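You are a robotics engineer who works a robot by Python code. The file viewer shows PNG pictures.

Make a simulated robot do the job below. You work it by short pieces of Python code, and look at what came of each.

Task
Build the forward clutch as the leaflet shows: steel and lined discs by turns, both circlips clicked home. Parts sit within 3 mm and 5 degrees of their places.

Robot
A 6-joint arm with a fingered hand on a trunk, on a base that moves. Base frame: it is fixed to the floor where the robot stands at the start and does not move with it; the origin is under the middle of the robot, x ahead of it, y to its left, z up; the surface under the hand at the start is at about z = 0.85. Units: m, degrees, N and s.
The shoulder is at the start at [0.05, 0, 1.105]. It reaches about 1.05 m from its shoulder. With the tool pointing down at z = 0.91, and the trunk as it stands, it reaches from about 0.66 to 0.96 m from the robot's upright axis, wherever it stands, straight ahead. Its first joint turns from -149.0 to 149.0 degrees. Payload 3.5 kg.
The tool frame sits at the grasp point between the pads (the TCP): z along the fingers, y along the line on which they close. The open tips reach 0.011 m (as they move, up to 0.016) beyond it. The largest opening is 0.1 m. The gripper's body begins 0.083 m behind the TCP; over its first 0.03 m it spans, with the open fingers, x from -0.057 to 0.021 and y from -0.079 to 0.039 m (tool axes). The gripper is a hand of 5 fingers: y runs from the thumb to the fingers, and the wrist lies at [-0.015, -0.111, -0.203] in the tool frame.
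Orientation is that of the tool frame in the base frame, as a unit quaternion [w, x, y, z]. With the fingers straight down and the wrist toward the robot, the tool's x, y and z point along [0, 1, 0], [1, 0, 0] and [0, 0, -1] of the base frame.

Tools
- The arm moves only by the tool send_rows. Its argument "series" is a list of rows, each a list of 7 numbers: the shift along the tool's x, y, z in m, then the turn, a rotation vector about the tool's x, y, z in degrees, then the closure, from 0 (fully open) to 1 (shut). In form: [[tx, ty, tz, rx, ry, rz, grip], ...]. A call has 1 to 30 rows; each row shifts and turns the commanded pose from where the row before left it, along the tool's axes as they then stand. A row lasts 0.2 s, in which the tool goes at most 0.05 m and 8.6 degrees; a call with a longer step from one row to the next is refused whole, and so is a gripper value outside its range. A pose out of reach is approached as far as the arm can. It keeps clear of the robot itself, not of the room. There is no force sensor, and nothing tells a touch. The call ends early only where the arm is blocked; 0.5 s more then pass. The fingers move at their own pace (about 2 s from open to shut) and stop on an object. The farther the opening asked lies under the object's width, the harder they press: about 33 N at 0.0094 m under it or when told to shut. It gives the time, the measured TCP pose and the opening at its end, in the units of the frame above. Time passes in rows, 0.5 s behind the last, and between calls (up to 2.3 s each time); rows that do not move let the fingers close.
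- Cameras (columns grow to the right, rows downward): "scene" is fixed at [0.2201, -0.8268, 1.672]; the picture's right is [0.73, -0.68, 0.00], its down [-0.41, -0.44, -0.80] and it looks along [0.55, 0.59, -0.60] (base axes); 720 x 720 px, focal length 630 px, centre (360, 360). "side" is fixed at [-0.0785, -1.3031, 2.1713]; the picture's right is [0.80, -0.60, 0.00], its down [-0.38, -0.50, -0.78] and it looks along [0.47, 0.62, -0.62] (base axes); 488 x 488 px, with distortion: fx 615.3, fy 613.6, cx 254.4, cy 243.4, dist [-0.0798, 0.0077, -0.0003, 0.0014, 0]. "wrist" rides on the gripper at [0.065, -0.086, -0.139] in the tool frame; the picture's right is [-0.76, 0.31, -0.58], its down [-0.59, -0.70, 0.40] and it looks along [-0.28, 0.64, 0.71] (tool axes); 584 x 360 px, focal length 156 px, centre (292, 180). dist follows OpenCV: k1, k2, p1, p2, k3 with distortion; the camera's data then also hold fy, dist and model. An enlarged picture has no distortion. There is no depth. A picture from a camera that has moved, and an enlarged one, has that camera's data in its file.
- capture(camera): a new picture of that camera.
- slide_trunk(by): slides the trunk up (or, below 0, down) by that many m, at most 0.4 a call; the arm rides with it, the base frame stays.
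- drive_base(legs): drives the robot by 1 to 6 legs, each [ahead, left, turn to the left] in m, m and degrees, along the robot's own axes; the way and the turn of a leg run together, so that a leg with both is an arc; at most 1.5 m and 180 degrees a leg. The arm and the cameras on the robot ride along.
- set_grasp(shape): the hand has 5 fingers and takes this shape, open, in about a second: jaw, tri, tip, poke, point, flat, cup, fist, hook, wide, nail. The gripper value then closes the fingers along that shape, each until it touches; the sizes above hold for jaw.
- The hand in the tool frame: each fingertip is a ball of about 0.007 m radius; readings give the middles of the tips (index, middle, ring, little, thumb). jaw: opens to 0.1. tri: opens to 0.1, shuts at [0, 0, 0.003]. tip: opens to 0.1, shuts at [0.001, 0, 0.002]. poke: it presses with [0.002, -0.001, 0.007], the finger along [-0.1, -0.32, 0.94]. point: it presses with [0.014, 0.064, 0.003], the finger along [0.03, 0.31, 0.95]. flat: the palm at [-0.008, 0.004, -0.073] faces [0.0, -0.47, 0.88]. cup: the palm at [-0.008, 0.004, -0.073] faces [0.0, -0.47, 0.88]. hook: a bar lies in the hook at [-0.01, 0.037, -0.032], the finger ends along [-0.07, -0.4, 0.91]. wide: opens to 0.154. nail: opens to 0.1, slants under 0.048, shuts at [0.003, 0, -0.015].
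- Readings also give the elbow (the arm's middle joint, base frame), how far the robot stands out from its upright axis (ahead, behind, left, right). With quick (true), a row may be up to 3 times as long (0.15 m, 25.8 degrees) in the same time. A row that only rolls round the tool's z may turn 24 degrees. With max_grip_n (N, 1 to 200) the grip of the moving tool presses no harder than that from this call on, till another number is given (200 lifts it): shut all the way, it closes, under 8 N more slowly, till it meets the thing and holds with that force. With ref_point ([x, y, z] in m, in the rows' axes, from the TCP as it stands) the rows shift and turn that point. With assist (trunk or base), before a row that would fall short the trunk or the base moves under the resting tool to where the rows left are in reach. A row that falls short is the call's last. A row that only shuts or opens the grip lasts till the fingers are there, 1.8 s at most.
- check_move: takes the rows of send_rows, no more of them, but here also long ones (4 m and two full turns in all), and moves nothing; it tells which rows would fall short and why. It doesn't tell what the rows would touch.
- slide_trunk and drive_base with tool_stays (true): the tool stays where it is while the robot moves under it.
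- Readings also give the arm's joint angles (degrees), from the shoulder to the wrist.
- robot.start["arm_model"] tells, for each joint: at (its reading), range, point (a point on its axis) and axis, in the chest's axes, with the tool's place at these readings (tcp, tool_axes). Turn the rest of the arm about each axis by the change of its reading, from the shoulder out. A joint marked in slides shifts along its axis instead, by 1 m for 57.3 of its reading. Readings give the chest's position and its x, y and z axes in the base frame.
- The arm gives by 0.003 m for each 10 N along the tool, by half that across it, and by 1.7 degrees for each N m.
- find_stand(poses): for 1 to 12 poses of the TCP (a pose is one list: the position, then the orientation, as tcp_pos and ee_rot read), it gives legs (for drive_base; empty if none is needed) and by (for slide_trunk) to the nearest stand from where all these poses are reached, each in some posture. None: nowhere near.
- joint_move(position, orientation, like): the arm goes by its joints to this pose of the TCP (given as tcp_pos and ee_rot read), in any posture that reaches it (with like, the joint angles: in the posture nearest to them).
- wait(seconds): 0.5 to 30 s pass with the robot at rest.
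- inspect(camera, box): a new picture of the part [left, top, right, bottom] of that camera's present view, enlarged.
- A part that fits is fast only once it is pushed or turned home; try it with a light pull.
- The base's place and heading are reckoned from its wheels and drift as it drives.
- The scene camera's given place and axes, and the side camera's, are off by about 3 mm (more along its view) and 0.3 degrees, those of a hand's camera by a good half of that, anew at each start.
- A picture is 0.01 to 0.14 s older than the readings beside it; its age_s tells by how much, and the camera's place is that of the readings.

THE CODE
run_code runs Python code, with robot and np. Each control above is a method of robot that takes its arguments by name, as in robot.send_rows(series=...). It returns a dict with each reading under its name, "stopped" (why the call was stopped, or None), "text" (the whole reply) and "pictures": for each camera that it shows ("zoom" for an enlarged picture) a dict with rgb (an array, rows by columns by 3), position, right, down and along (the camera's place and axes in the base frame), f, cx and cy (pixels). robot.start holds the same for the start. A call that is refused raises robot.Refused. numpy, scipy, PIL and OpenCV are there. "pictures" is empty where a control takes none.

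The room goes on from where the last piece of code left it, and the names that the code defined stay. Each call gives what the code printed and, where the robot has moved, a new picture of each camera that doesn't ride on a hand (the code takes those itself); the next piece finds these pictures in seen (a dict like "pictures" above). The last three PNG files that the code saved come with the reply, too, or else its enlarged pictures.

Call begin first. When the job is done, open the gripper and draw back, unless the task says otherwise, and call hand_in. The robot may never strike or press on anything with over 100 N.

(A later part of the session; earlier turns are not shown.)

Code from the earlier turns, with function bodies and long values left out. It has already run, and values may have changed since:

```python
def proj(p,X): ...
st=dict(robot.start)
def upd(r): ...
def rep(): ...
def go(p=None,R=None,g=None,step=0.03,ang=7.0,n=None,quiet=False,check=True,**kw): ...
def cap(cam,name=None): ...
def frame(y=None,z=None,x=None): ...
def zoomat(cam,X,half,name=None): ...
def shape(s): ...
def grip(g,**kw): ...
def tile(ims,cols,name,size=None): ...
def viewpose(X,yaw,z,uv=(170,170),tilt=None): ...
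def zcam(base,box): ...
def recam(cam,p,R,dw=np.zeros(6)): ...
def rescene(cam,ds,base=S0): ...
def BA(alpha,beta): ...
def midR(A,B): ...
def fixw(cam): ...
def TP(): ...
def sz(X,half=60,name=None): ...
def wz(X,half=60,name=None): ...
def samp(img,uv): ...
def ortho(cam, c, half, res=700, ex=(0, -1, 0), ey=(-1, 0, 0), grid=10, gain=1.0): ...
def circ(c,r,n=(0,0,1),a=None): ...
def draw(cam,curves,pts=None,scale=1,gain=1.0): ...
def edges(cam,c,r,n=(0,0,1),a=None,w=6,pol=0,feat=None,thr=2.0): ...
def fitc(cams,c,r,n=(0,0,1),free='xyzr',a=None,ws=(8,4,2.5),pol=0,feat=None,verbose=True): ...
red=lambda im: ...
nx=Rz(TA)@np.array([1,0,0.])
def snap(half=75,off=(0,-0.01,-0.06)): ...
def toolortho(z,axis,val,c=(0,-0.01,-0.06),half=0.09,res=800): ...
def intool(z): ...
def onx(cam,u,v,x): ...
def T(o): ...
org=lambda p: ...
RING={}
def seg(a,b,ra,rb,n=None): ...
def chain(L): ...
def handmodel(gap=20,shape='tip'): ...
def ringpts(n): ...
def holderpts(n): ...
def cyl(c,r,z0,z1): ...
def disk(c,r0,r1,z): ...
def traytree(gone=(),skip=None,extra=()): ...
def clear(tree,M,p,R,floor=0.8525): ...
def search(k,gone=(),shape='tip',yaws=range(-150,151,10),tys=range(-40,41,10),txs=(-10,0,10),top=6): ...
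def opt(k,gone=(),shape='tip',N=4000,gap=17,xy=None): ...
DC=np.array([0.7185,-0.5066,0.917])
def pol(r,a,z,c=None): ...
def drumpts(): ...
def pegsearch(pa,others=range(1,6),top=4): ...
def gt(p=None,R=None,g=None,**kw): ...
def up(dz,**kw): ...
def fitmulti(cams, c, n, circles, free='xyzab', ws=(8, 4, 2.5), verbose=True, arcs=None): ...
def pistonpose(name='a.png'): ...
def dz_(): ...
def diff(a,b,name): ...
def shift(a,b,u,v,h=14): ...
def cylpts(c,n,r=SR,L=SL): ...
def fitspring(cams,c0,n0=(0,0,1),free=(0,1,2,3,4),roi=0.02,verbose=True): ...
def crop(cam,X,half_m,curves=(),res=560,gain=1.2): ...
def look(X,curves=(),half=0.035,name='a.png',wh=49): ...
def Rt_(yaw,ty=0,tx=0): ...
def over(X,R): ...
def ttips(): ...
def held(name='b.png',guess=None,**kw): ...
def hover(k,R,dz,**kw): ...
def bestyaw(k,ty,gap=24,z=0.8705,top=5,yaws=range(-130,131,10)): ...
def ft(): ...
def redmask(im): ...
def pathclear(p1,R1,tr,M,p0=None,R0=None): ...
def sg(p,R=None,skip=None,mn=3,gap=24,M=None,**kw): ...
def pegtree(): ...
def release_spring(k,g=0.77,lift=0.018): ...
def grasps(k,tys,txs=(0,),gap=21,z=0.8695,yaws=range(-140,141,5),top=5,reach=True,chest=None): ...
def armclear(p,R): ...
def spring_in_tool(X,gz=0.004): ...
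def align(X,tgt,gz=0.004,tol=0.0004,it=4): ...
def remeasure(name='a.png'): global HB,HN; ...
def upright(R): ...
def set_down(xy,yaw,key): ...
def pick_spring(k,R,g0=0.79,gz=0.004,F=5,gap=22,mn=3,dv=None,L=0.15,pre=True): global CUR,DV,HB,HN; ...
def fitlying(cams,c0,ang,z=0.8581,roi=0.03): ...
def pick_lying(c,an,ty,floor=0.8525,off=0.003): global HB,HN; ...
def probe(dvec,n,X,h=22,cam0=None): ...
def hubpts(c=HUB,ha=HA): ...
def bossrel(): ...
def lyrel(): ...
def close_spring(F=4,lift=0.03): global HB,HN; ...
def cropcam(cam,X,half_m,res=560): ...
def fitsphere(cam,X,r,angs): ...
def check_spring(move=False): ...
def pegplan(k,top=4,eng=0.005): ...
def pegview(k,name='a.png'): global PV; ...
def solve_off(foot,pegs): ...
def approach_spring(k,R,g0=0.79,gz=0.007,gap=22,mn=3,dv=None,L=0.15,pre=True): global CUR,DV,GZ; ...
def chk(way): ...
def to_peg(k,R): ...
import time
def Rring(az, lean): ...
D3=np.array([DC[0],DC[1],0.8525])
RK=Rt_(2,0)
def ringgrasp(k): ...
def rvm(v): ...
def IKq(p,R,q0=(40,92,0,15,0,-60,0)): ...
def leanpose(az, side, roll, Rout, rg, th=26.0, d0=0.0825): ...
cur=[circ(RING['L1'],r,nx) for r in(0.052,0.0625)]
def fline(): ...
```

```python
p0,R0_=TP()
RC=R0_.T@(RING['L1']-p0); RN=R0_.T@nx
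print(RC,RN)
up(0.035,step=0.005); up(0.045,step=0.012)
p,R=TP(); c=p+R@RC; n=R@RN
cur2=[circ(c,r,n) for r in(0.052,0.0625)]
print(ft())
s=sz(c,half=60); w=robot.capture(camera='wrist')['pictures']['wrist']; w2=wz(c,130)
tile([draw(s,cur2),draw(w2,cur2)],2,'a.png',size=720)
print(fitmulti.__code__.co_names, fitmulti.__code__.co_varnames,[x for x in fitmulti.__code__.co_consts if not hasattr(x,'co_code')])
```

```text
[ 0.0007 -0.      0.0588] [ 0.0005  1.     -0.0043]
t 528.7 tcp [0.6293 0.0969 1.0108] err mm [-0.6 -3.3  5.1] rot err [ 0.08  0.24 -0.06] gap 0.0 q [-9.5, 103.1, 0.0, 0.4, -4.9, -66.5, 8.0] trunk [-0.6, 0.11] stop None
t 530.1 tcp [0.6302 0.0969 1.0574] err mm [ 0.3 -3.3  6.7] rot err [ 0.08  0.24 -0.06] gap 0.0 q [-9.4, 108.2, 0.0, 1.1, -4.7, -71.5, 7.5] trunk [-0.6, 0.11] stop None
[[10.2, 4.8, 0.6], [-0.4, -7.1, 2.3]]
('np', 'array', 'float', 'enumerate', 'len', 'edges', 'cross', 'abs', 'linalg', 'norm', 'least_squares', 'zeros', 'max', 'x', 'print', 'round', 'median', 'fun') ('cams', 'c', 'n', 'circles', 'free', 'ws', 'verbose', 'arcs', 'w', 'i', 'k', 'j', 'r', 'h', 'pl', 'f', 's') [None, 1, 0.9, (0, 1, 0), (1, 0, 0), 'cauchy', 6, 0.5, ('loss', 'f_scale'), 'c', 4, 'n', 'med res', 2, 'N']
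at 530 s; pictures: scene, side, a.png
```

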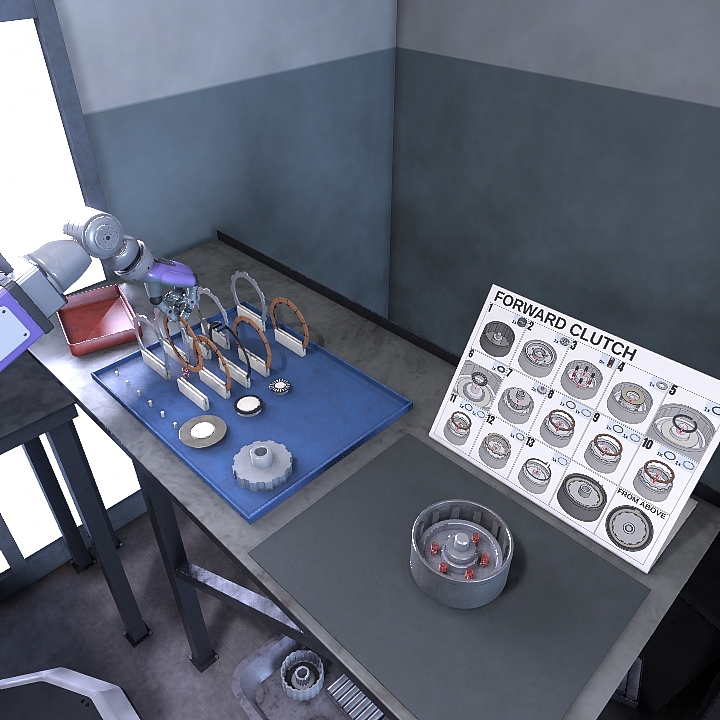

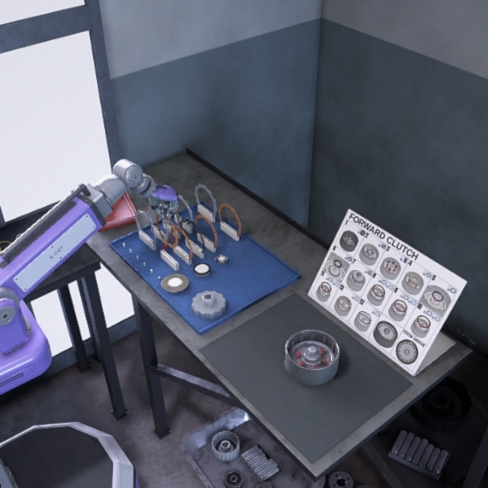

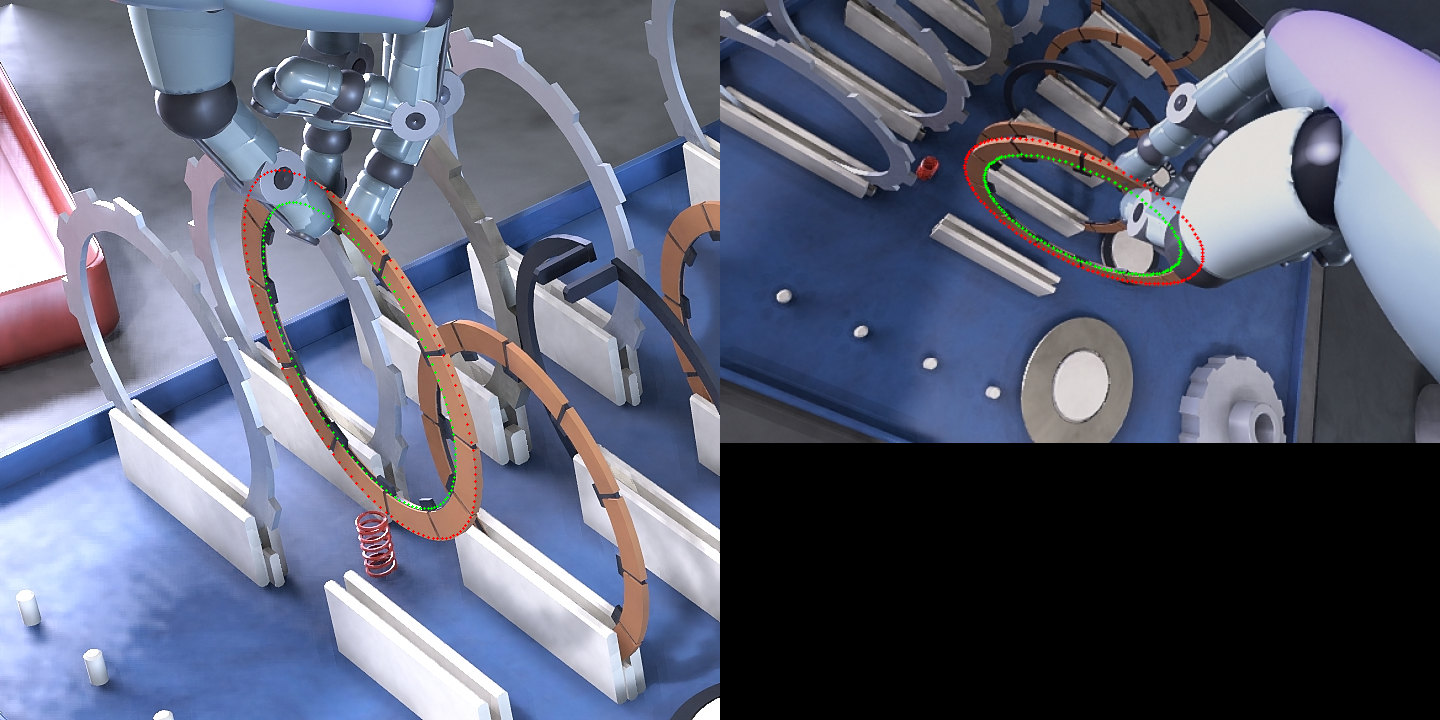

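```python
import cv2
from scipy.optimize import minimize
from scipy.ndimage import map_coordinates
DIM={'L':dict(Ri=0.052,Ro=0.0625,Rt=0.0485,w=0.007,t=0.003),'S':dict(Ri=0.0525,Ro=0.0625,Rt=0.0675,w=0.013,t=0.0022),'P':dict(Ri=0.0525,Ro=0.0625,Rt=0.0675,w=0.013,t=0.005)}
def outline(D,step=2.0):
    Ri,Ro,Rt,w=D['Ri'],D['Ro'],D['Rt'],D['w']; out=Rt>Ro
    P_=[];N_=[]
    Rs,Rb=(Ri,Ro) if out else (Ro,Ri); sg_=1 if out else -1
    for a in np.radians(np.arange(0,360,step)):
        e=np.array([np.cos(a),np.sin(a)]); P_.append(Rs*e); N_.append(-sg_*e)
    for k in range(12):
        a=np.radians(30*k); e=np.array([np.cos(a),np.sin(a)]); t=np.array([-e[1],e[0]])
        h=np.arcsin(w/2/Rb)
        for b in np.linspace(h+0.015,np.radians(30)-h-0.015,7):
            f=np.array([np.cos(a+b),np.sin(a+b)]); P_.append(Rb*f); N_.append(sg_*f)
        for s in np.linspace(-0.38,0.38,5): P_.append(Rt*e+s*w*t); N_.append(sg_*e)
        for s in (-1,1):
            for u in (0.25,0.5,0.75): P_.append((Rb+(Rt-Rb)*u)*e+s*w/2*t); N_.append(s*t)
    return np.array(P_),np.array(N_)
def ringedges(D,c,F,campos):
    # F columns: tooth direction, side, normal
    P_,N_=outline(D); X=c+P_@F[:,:2].T; Nn=N_@F[:,:2].T; n=F[:,2]
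    s=np.sign(n@(campos-c)); vis=np.einsum('ij,ij->i',Nn,campos-X)>0
    T=np.cross(n,Nn)
    return np.vstack([X+s*n*D['t']/2,X[vis]-s*n*D['t']/2]),np.vstack([T,T[vis]])
def pj(cam,X):
    r=proj(cam,X); r=np.asarray(r); 
    return r if r.shape[-1]==2 else r[...,:2]
def grads(cam,sig):
    im=cv2.GaussianBlur(np.sqrt(cam['rgb'].astype(np.float32)+4),(0,0),sig)
    return cv2.Sobel(im,cv2.CV_32F,1,0,ksize=3)*sig/8,cv2.Sobel(im,cv2.CV_32F,0,1,ksize=3)*sig/8
def escore(cam,G,X,T,sat=0.45):
    u=pj(cam,X); v=pj(cam,X+T*0.001)-u; L=np.linalg.norm(v,axis=1)+1e-9; nn=np.c_[-v[:,1],v[:,0]]/L[:,None]
    mx=u[:,0].astype(np.float32)[None]; my=u[:,1].astype(np.float32)[None]
    gx=cv2.remap(G[0],mx,my,cv2.INTER_LINEAR,borderValue=0)[0]; gy=cv2.remap(G[1],mx,my,cv2.INTER_LINEAR,borderValue=0)[0]
    g=np.linalg.norm(gx*nn[:,:1]+gy*nn[:,1:],axis=1)
    return np.tanh(g/sat).mean()
def fitring(cams,kind,c,F,sigs=(4,2,1.2),free=(0,1,2,3,4,5),dims=(),mask=None,verbose=True,spinscan=False):
    D=dict(DIM[kind]); c=np.array(c,float); F=F.copy()
    for sig in sigs:
        G=[grads(k,sig) for k in cams]
        def un(x):
            v=np.zeros(6); v[list(free)]=x[:len(free)]; D2=dict(D)
            for i,d in enumerate(dims): D2[d]=D[d]+x[len(free)+i]*1e-3
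            return c+F@v[:3]*1e-3,F@rvm(v[3:]),D2
        def f(x):
            c2,F2,D2=un(x); s=0
            for k,g in zip(cams,G):
                X,T=ringedges(D2,c2,F2,np.array(k['position']))
                if mask is not None: m=mask(X); X=X[m];T=T[m]
                s+=escore(k,g,X,T)
            return -s/len(cams)
        nn=len(free)+len(dims)
        if spinscan and 5 in free:
            sc=[]
            for a in np.arange(-15,15,1.):
                x=np.zeros(nn); x[list(free).index(5)]=a; sc.append((f(x),a))
            F=F@rvm([0,0,min(sc)[1]])
        r=minimize(f,np.zeros(nn),method='Nelder-Mead',options=dict(initial_simplex=np.vstack([np.zeros(nn),np.eye(nn)*sig*0.3]),xatol=0.03,fatol=2e-4,maxfev=500))
        c,F,D=un(r.x)
    if verbose: print('ring c',c.round(4),'n',F[:,2].round(3),'score %.3f'%-r.fun,{d:round(D[d]*1000,2) for d in dims})
    return c,F,D
import functools
_ol=outline
@functools.lru_cache(maxsize=4000)
def _olc(t): return _ol(dict(t))
def outline(D): return _olc(tuple(sorted(D.items())))
def showring(cams,kind,c,F,name='a.png',size=720,extra=(),D=None):
    ims=[]
    for k in cams:
        im=k['rgb'].copy(); X,T=ringedges(D or DIM[kind],c,F,np.array(k['position']))
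        for u in pj(k,X).round().astype(int):
            if 0<=u[0]<im.shape[1] and 0<=u[1]<im.shape[0]: im[u[1],u[0]]=(0,255,0)
        for E in extra:
            for u in pj(k,E).round().astype(int):
                if 0<=u[0]<im.shape[1] and 0<=u[1]<im.shape[0]: im[u[1],u[0]]=(255,255,0)
        ims.append(im)
    tile(ims,len(ims),name,size=size)
sg(np.array([0.64,-0.10,1.06]),RK,mn=10)
go(np.array([0.70,-0.30,1.03]),RK)
FT=np.array([[0,0,-1.],[-1,0,0],[0,1,0]]).T   # tooth toward the hand, normal = tool y
print(np.linalg.det(FT))
p,R=TP(); c=p+R@RC; F=R@FT
s=sz(c,half=60); w2=wz(c,110)
t0=time.time(); c2,F2,D2=fitring([s,w2],'L',c,F,dims=('Ri','Ro','Rt','w','t')); print(time.time()-t0)
print(R.T@(c2-p),(R.T@F2).round(3))
showring([s,w2],'L',c2,F2,D=D2,size=900)
```

```text
t 534.9 tcp [ 0.7008 -0.3004  1.0324] err mm [ 0.8 -0.4  2.4] rot err [ 0.08  0.08 -0.06] gap 0.0 q [30.6, 101.9, 0.0, 9.2, 20.0, -70.6, -33.8] trunk [-0.6, 0.11] stop None
1.0
ring c [ 0.701  -0.2975  0.9747] n [0.982 0.18  0.06 ] score 0.732 {'Ri': np.float64(52.26), 'Ro': np.float64(52.13), 'Rt': np.float64(52.14), 'w': np.float64(6.2), 't': np.float64(0.03)}
4.128648281097412
[0.0027 0.0008 0.0565] [[-0.008 -0.989  0.146]
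 [-0.06   0.146  0.987]
 [-0.998 -0.001 -0.061]]
at 535 s; pictures: scene, side, a.png
```

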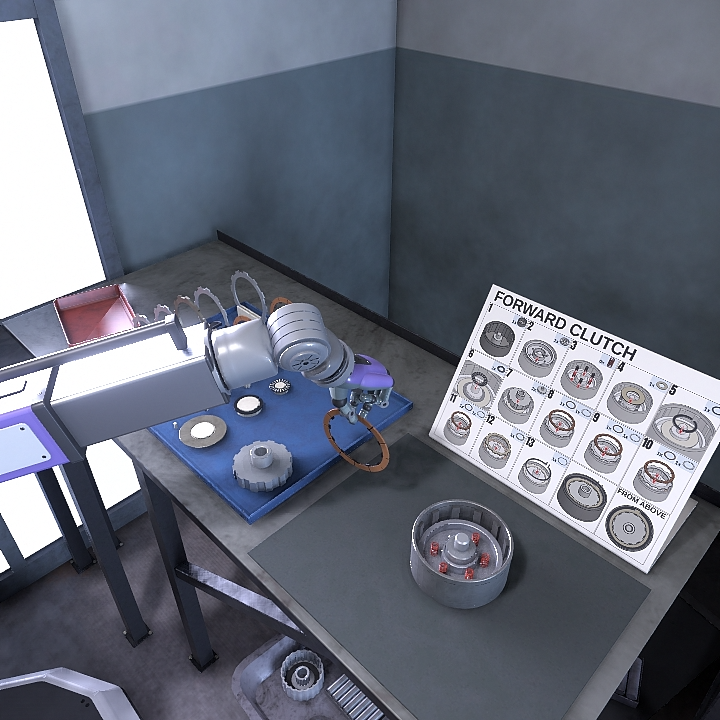

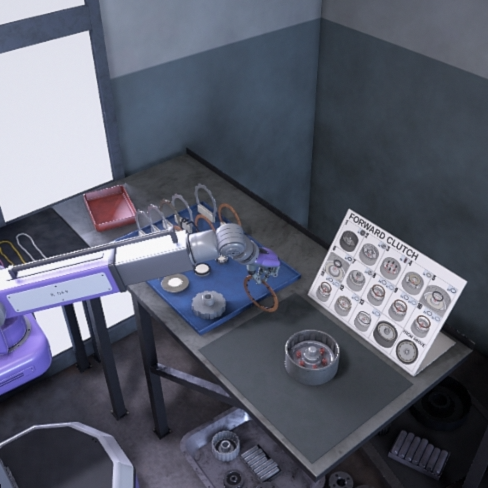

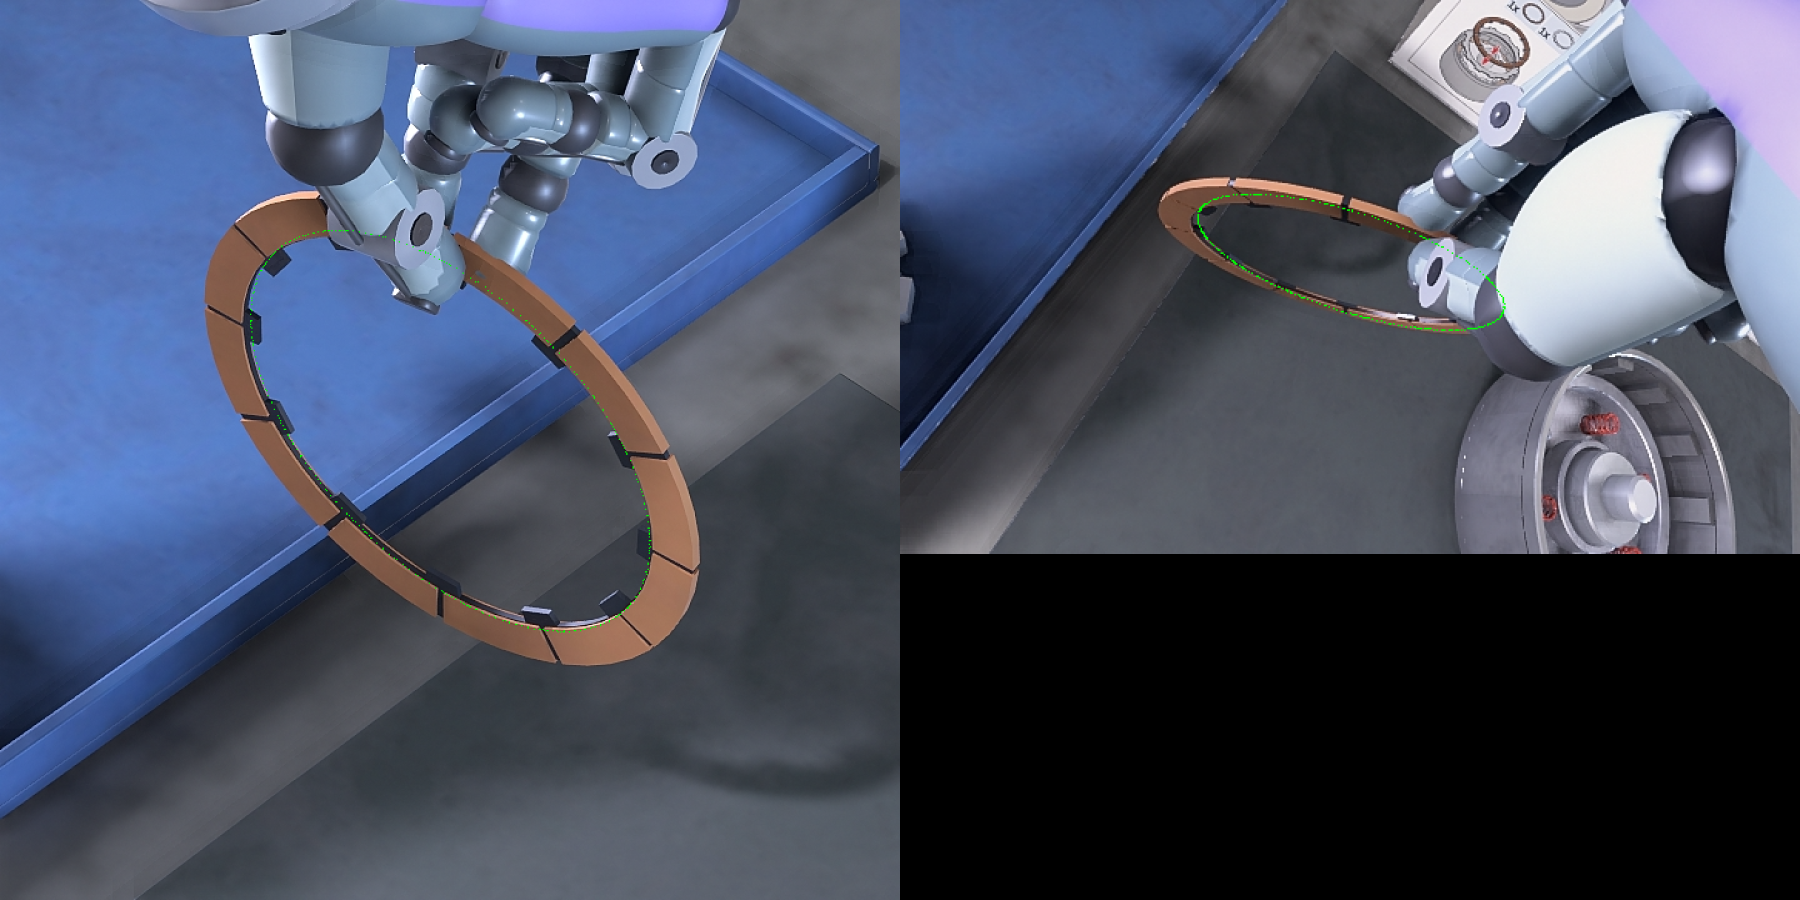

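```python
c3,F3,_=fitring([s,w2],'L',c,F,sigs=(8,4,2,1.2))
print(R.T@(c3-p),(R.T@F3).round(3))
c4,F4,D4=fitring([s,w2],'L',c3,F3,sigs=(1.2,1.0),dims=('Ri','Ro','Rt','w','t'))
showring([s,w2],'L',c4,F4,D=D4,size=900)
print(np.round(np.array(st['fingertips'])*1000,1).tolist())
```

```text
ring c [ 0.7016 -0.2968  0.9742] n [0.974 0.213 0.079] score 0.709 {}
[0.0033 0.0014 0.057 ] [[ 0.23  -0.956  0.18 ]
 [-0.121  0.155  0.98 ]
 [-0.966 -0.248 -0.08 ]]
ring c [ 0.7015 -0.2968  0.9741] n [0.973 0.214 0.082] score 0.803 {'Ri': np.float64(51.99), 'Ro': np.float64(62.49), 'Rt': np.float64(52.0), 'w': np.float64(6.04), 't': np.float64(2.12)}
[[9.9, 0.9, -0.3], [-7.9, 5.5, 2.9], [-22.9, -18.9, -54.5], [-32.1, -16.9, -61.6], [-1.1, -7.7, 3.9]]
at 535 s; pictures: a.png
```

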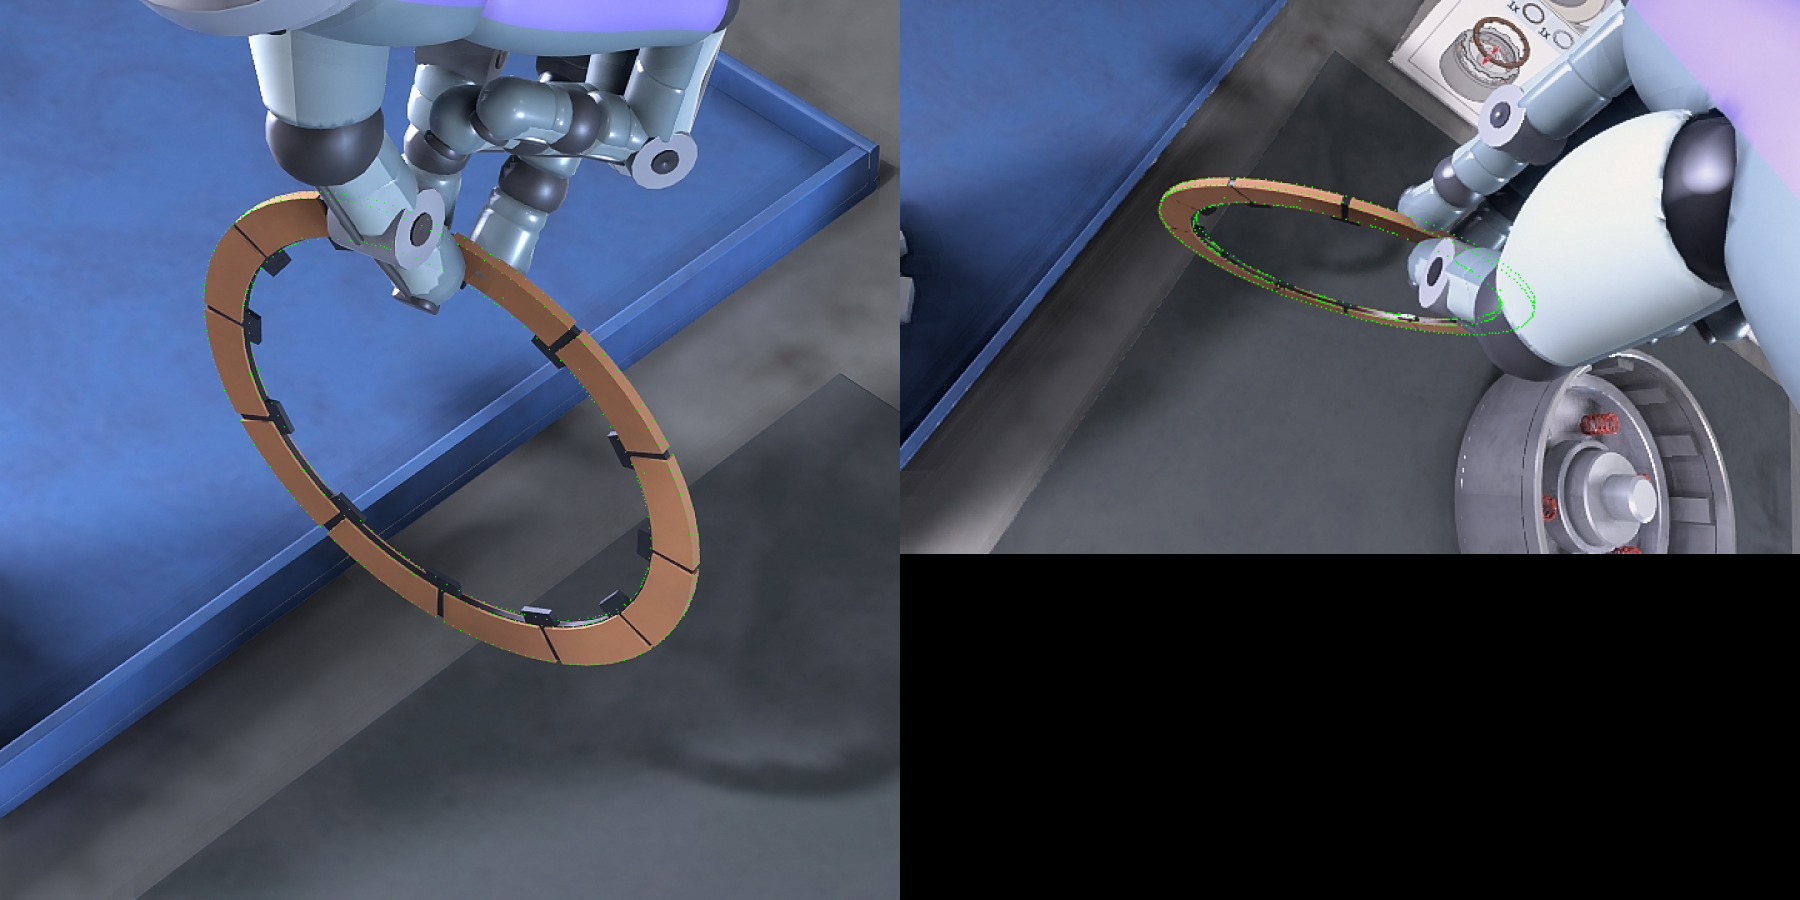

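```python
def unspin(F,up):
    n=F[:,2]; e=up-n*(up@n); e/=np.linalg.norm(e); return np.c_[e,np.cross(n,e),n]
RC=R.T@(c4-p); RF=unspin(R.T@F4,-RC/np.linalg.norm(RC))
def toolfor(c,F):
    R=F@RF.T; return c-R@RC,R
def tp3(): return np.round(np.array(st['fingertips'])[[0,1,4]]*1000,1).tolist()
def inhand(kind,name='a.png',sigs=(6,3,1.5),side=False,show=True,extra=(),**kw):
    global RC,RF
    p,R=TP(); c=p+R@RC; F=R@RF
    cams=[sz(c,half=62),wz(c,110)]
    c2,F2,_=fitring(cams,kind,c,F,sigs=sigs,free=(0,1,2,3,4) if kind=='L' else (0,1,2,3,4,5),**kw)
    RC=R.T@(c2-p); RF=R.T@F2
    print(' in tool',(RC*1000).round(1),'n',RF[:,2].round(3),'e',RF[:,0].round(3),tp3())
    if show: showring(cams,kind,c2,F2,name=name,size=800,extra=extra)
    return c2,F2
def leanring(az,side,Rout,th,d0,roll=0):
    u=np.array([np.cos(np.radians(az)),np.sin(np.radians(az)),0])
    R0_=Rt_(az,0,-side*th); F=R0_@rvm([0,roll,0])@FT
    return D3+side*u*d0-R0_[:,2]*Rout,F,side*u
cB,FB,uB=leanring(20,1,0.0625,24,0.0824)
pB,RB=toolfor(cB,FB); print(cB,pB,IKq(pB,RB),IKq(pB+uB*0.02+[0,0,0.09],RB))
go(np.array([0.74,-0.38,1.07]),RK,quiet=True)
gt(pB+uB*0.02+[0,0,0.09],RB); print(tp3())
gt(pB+uB*0.02+[0,0,0.03],RB,step=0.012); print(tp3())
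inhand('L')
```

```text
[ 0.772  -0.4871  0.9096] [ 0.7527 -0.4941  0.963 ] [ 45.1  91.    0.   15.9  50.4 -61.6 -66.9] [ 43.7  97.7   0.   16.7  47.3 -64.9 -60.2]
t 538.4 tcp [ 0.7705 -0.4884  1.0553] err mm [-0.9 -1.8  3.6] rot err [ 0.1   0.31 -0.02] gap 0.0 q [43.9, 97.9, 0.0, 16.9, 47.2, -65.4, -60.0] trunk [-0.6, 0.11] stop None
[[8.7, 5.5, 0.5], [-8.7, 6.4, 3.5], [0.9, -6.0, 1.6]]
t 539.8 tcp [ 0.771  -0.4892  0.9966] err mm [-0.4 -2.6  4.9] rot err [ 0.1   0.31 -0.02] gap 0.0001 q [43.8, 93.6, 0.0, 16.5, 48.7, -62.3, -63.5] trunk [-0.6, 0.11] stop None
[[7.0, 4.5, 1.3], [-8.7, 6.4, 3.5], [0.1, -7.3, 1.9]]
ring c [ 0.7879 -0.4855  0.9413] n [0.92  0.22  0.325] score 0.610 {}
 in tool [-0.9 -1.6 55.4] n [0.08  0.997 0.006] e [-0.052  0.01  -0.999] [[7.0, 4.5, 1.3], [-8.7, 6.4, 3.5], [0.1, -7.3, 1.9]]
at 540 s; pictures: scene, side, a.png
```

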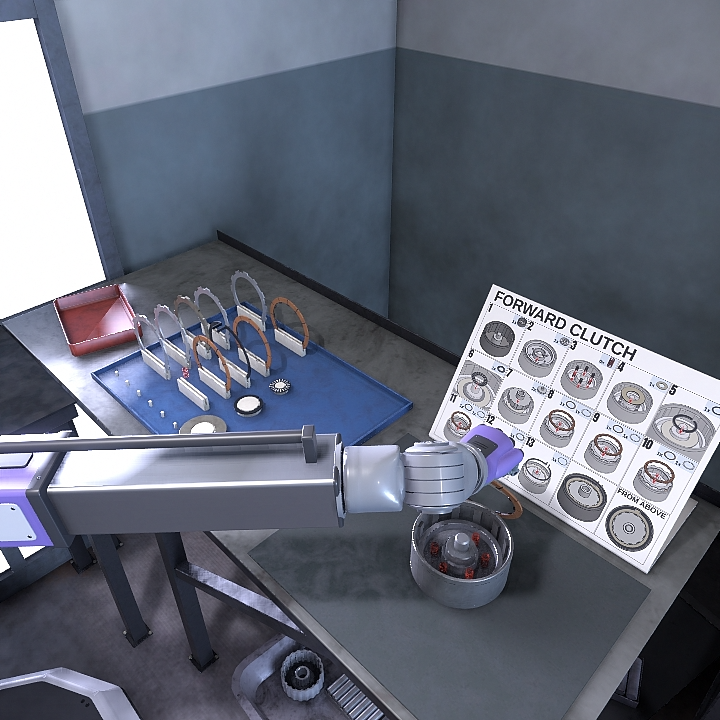

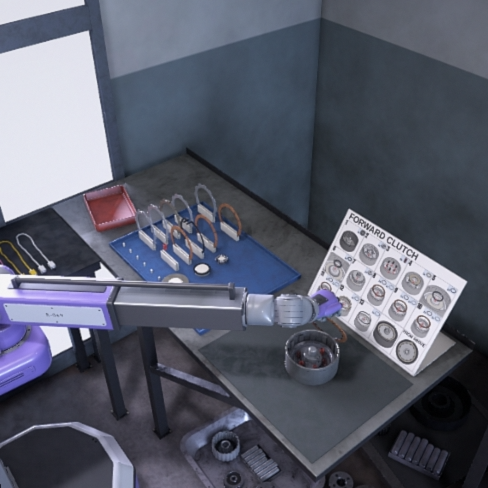

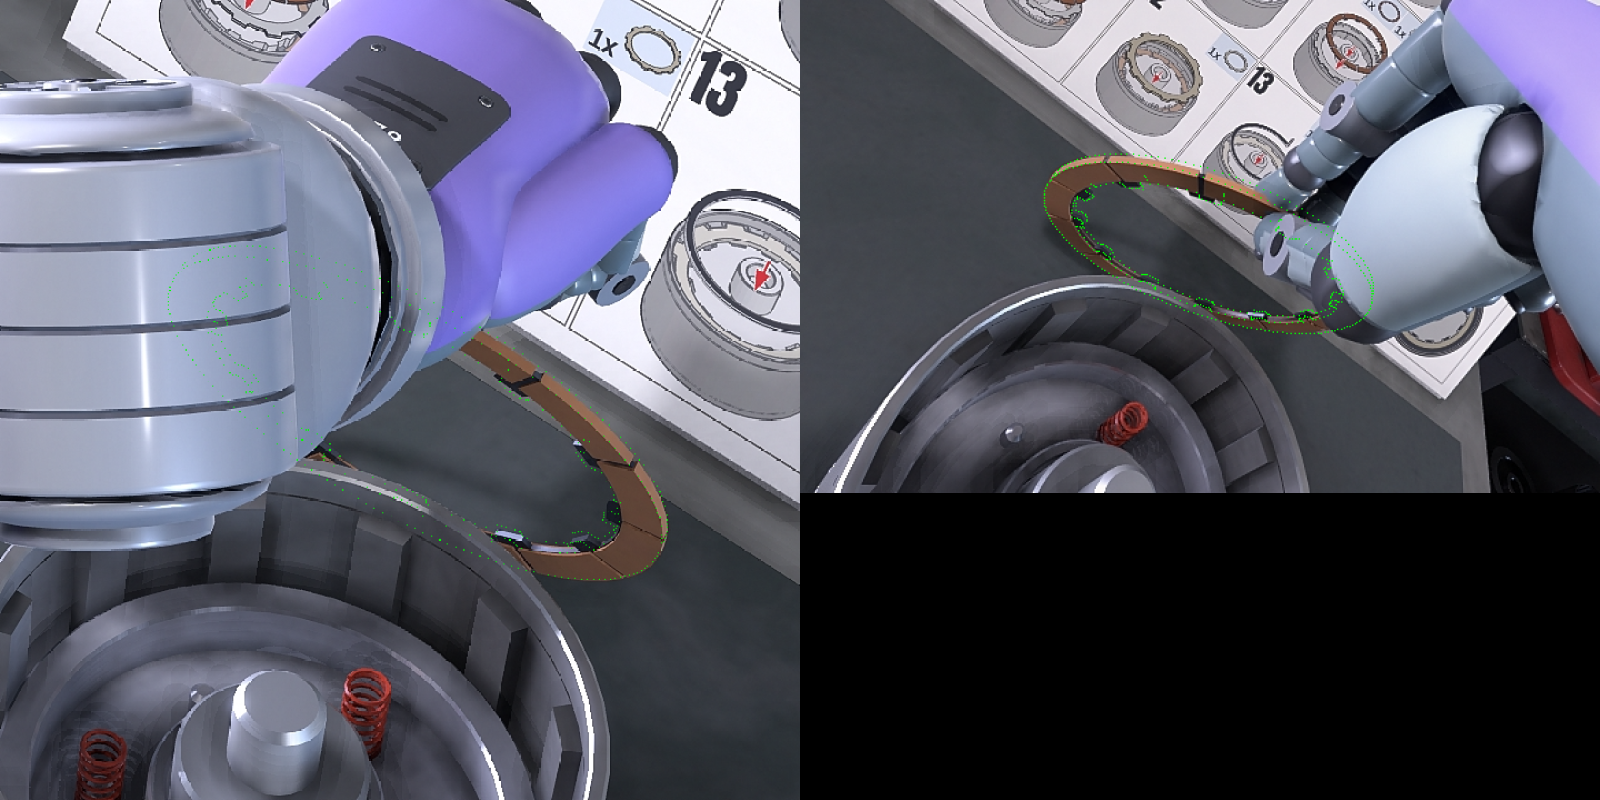

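```python
for i in range(5):
    upd(robot.wait(seconds=0.5)); print(tp3())
grip(1.0,max_grip_n=200); print('no cap',tp3())
for i in range(6):
    upd(robot.wait(seconds=0.5)); print(tp3())
inhand('L')
```

```text
[[7.0, 4.5, 1.3], [-8.7, 6.4, 3.5], [0.1, -7.3, 1.9]]
[[7.0, 4.5, 1.3], [-8.7, 6.4, 3.5], [0.1, -7.3, 1.9]]
[[7.0, 4.5, 1.3], [-8.7, 6.4, 3.5], [0.1, -7.3, 1.9]]
[[9.6, 4.0, 0.9], [-9.9, 5.6, 2.6], [-0.5, -6.7, 2.1]]
[[9.6, 4.0, 0.9], [-5.8, 6.6, 3.1], [-0.5, -6.7, 2.1]]
no cap [[7.4, 4.0, 1.0], [-8.1, 6.2, 3.0], [-0.2, -5.9, 2.2]]
[[7.4, 4.0, 1.0], [-8.1, 6.2, 3.0], [-0.2, -5.9, 2.2]]
[[7.4, 4.0, 1.0], [-8.1, 6.2, 3.0], [-0.2, -5.9, 2.2]]
[[7.4, 4.0, 1.0], [-8.1, 6.2, 3.0], [-0.2, -5.9, 2.2]]
[[7.4, 4.0, 1.0], [-8.1, 6.2, 3.0], [-0.2, -5.9, 2.2]]
[[7.4, 4.0, 1.0], [-8.1, 6.2, 3.0], [-0.2, -5.9, 2.2]]
[[7.4, 4.0, 1.0], [-8.1, 6.2, 3.0], [-0.2, -5.9, 2.2]]
ring c [ 0.7868 -0.486   0.9411] n [0.935 0.215 0.283] score 0.517 {}
 in tool [-1.2 -2.8 55.2] n [0.073 0.996 0.051] e [-0.049  0.055 -0.997] [[7.4, 4.0, 1.0], [-8.1, 6.2, 3.0], [-0.2, -5.9, 2.2]]
at 546 s; pictures: scene, side, a.png
```

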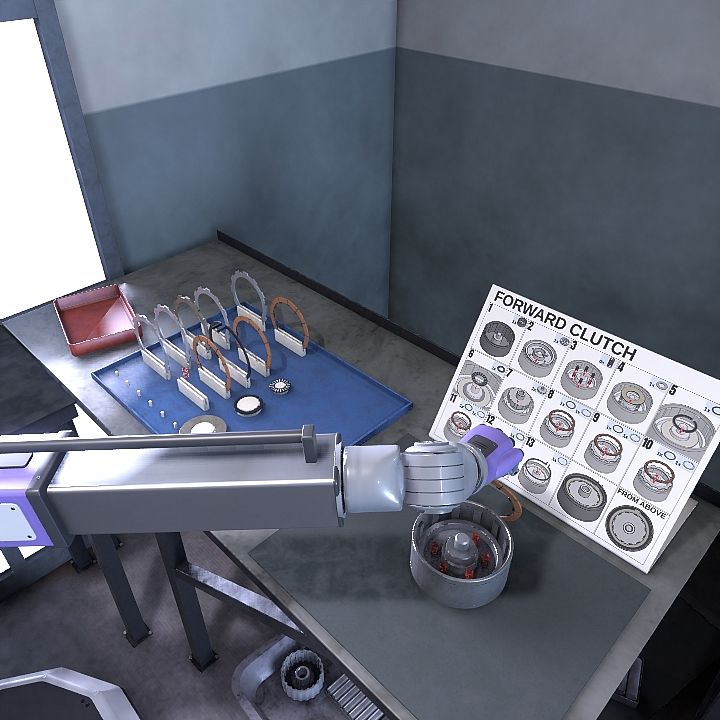

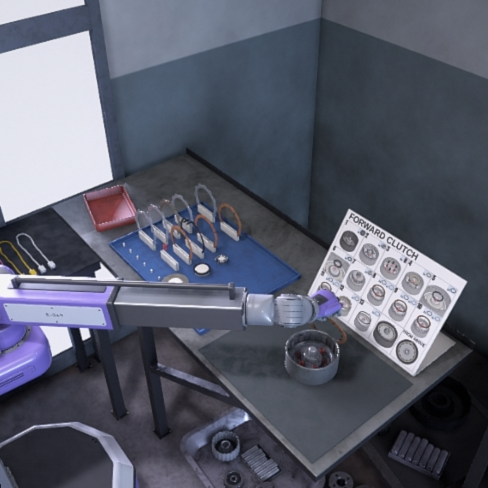

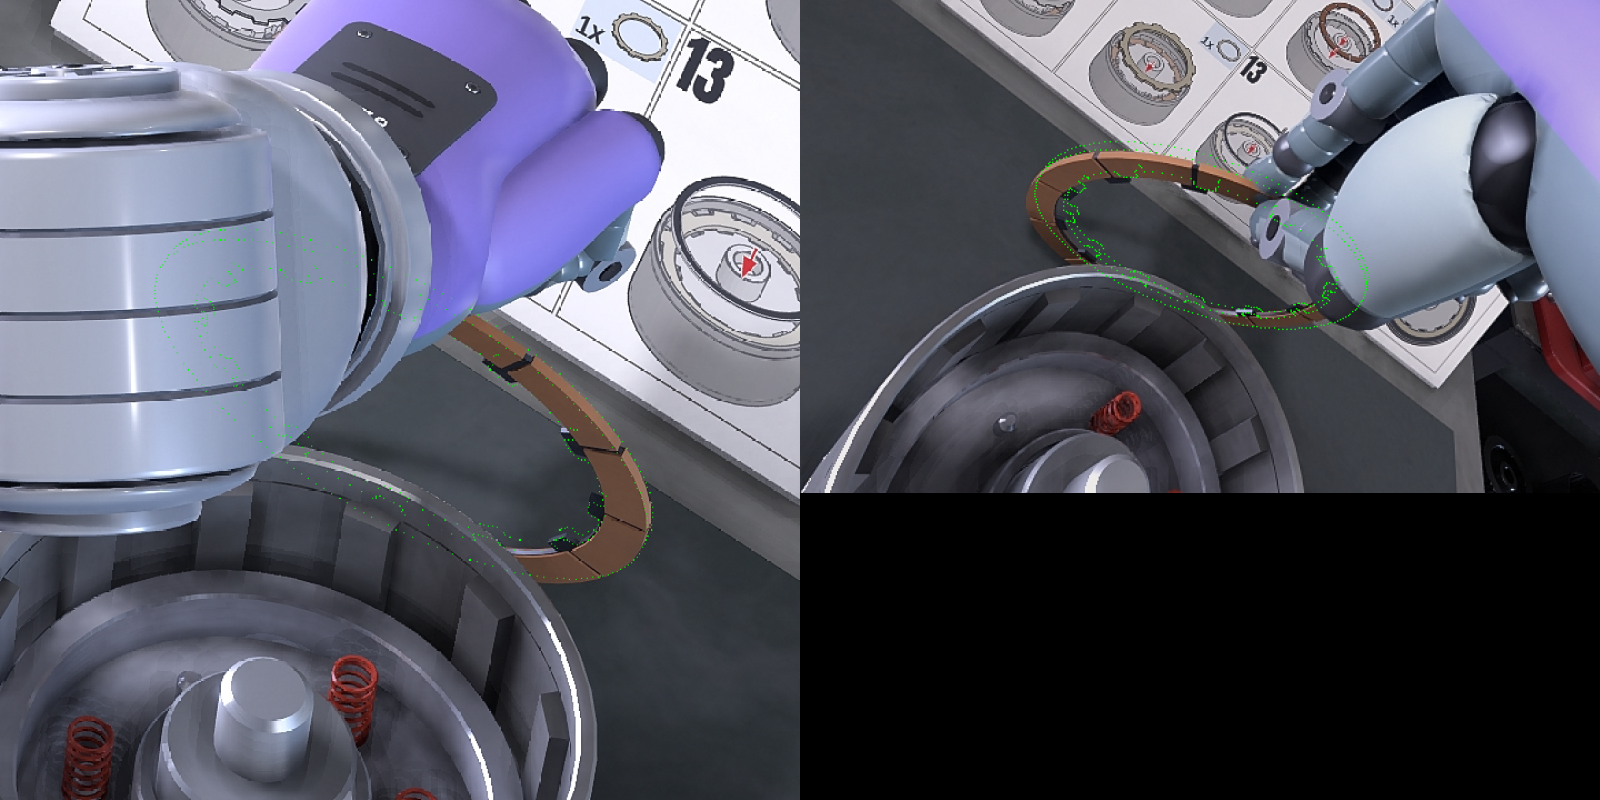

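```python
def scanfit(cams,kind,p,R,RC0,RF0,piv=np.array([0,0,0.003]),ax=range(-21,22,3),az=range(-12,13,4),ay=(0,),sig=4,top=3,verbose=True,wts=None):
    G=[grads(k,sig) for k in cams]; D=DIM[kind]; out=[]
    for a in ax:
        for b in az:
            for g in ay:
                Q=rvm([a,0,0])@rvm([0,0,b])@rvm([0,g,0]); c=p+R@(piv+Q@(RC0-piv)); F=R@Q@RF0
                s=sum(escore(k,gr,*ringedges(D,c,F,np.array(k['position']))) for k,gr in zip(cams,G))
                out.append((s,a,b,g,c,F))
    out.sort(key=lambda o:-o[0]); best=None
    for o in out[:top]:
        c2,F2,_=fitring(cams,kind,o[4],o[5],sigs=(3,1.5),free=(0,1,2,3,4) if kind=='L' else (0,1,2,3,4,5),verbose=False)
        G2=[grads(k,1.5) for k in cams]
        s=np.mean([escore(k,gr,*ringedges(D,c2,F2,np.array(k['position']))) for k,gr in zip(cams,G2)])
        if best is None or s>best[0]: best=(s,c2,F2)
    if verbose: print('score %.3f'%best[0],'c',best[1].round(4),'n',best[2][:,2].round(3))
    return best[1],best[2]
def inhand(kind,name='a.png',show=True,extra=(),nominal=True,**kw):
    global RC,RF
    p,R=TP(); c=p+R@RC
    cams=[sz(c,half=62),wz(c,110)]
    if nominal: 
        RC0=np.array([0,-0.001,np.linalg.norm(RC)]); RF0=unspin(FT,np.array([RF[0,0],0,RF[2,0]]))
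    else: RC0,RF0=RC,RF
    c2,F2=scanfit(cams,kind,p,R,RC0,RF0,**kw)
    RC=R.T@(c2-p); RF=R.T@F2
    print(' in tool',(RC*1000).round(1),'n',RF[:,2].round(3),'e',RF[:,0].round(3),tp3())
    if show: showring(cams,kind,c2,F2,name=name,size=800,extra=extra)
    global LASTC; LASTC=cams
    return c2,F2
t0=time.time(); inhand('L'); print(time.time()-t0)
```

```text
score 0.582 c [ 0.786  -0.4853  0.9385] n [0.929 0.263 0.259]
 in tool [-0.4 -4.3 57.5] n [0.121 0.99  0.075] e [-0.046  0.081 -0.996] [[7.4, 4.0, 1.0], [-8.1, 6.2, 3.0], [-0.2, -5.9, 2.2]]
4.168372631072998
at 546 s; pictures: a.png
```

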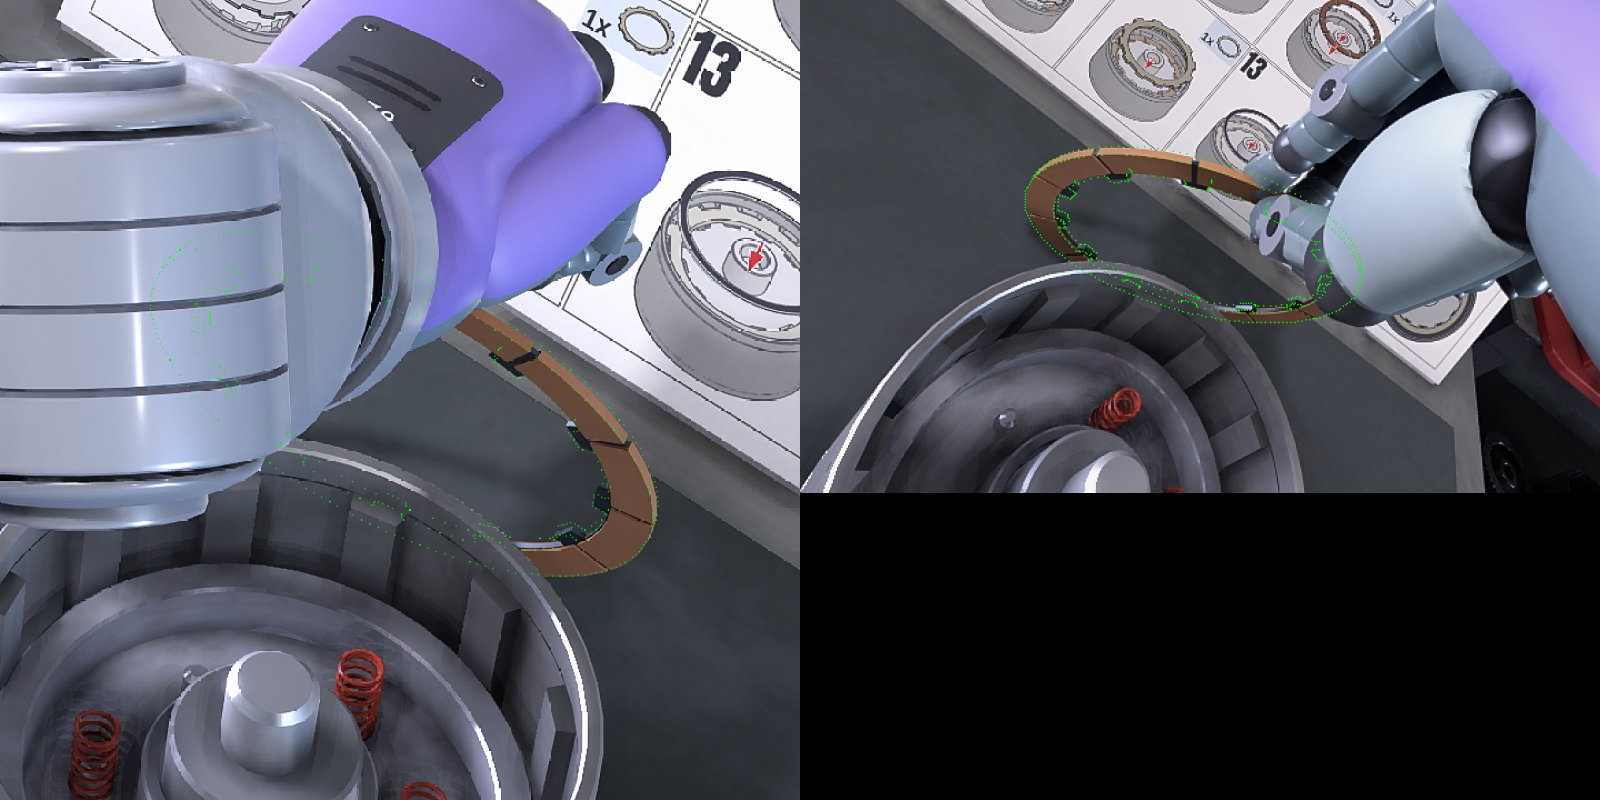

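```python
def ringto(c,F,off=(0,0,0),keepspin=False,**kw):
    # spin about the normal is left as it is in the hand: aim the hand so that the pinch lies along F[:,0]
    RF_=RF if keepspin else unspin(RF,-RC/np.linalg.norm(RC))
    R=F@RF_.T; p=c-R@RC+np.array(off,float)
    gt(p,R,**kw)
ringto(cB,FB,uB*0.015+[0,0,0.03],step=0.01,ang=3)
ringto(cB,FB,uB*0.008+[0,0,0.005],step=0.006,ang=3)
drumc=[circ(np.array([DC[0],DC[1],0.917]),0.073)]
c,F=inhand('L',extra=drumc,nominal=False,ax=range(-9,10,3),az=range(-8,9,4))
def ringrep(c,F,Rout,u):
    up_=unspin(F,np.array([0,0,1.]))[:,0]; b=c-up_*Rout
    lat=np.cross([0,0,1],u)
    print('bottom: dist %.1f lat %.1f z %.1f; lean %.1f; az err %.1f'%((b-D3)@u*1000,(b-D3)@lat*1000,(b[2]-D3[2])*1000,np.degrees(np.arccos(up_[2])),np.degrees(np.arctan((F[:,2]@lat)/(F[:,2]@u)))))
ringrep(c,F,0.0625,uB)
```

```text
t 547.3 tcp [ 0.7645 -0.4909  0.9955] err mm [ 0.5 -1.6  4.5] rot err [-0.    0.12 -0.19] gap 0.0 q [46.5, 91.3, 0.0, 16.6, 61.7, -65.2, -72.4] trunk [-0.6, 0.11] stop None
t 548.7 tcp [ 0.7565 -0.4933  0.9704] err mm [-0.9 -1.6  4.4] rot err [ 0.28 -0.1  -0.21] gap 0.0 q [47.0, 89.4, 0.0, 16.4, 62.8, -64.7, -74.5] trunk [-0.6, 0.11] stop None
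score 0.538 c [ 0.7829 -0.4837  0.9125] n [0.872 0.241 0.427]
 in tool [-0.8 -2.2 62. ] n [0.052 0.997 0.053] e [-0.049  0.056 -0.997] [[7.8, 4.4, 0.6], [-9.2, 5.0, 2.8], [-0.8, -6.1, 1.3]]
bottom: dist 95.0 lat -2.6 z 3.5; lean 25.2; az err -4.5
at 549 s; pictures: scene, side, a.png
```

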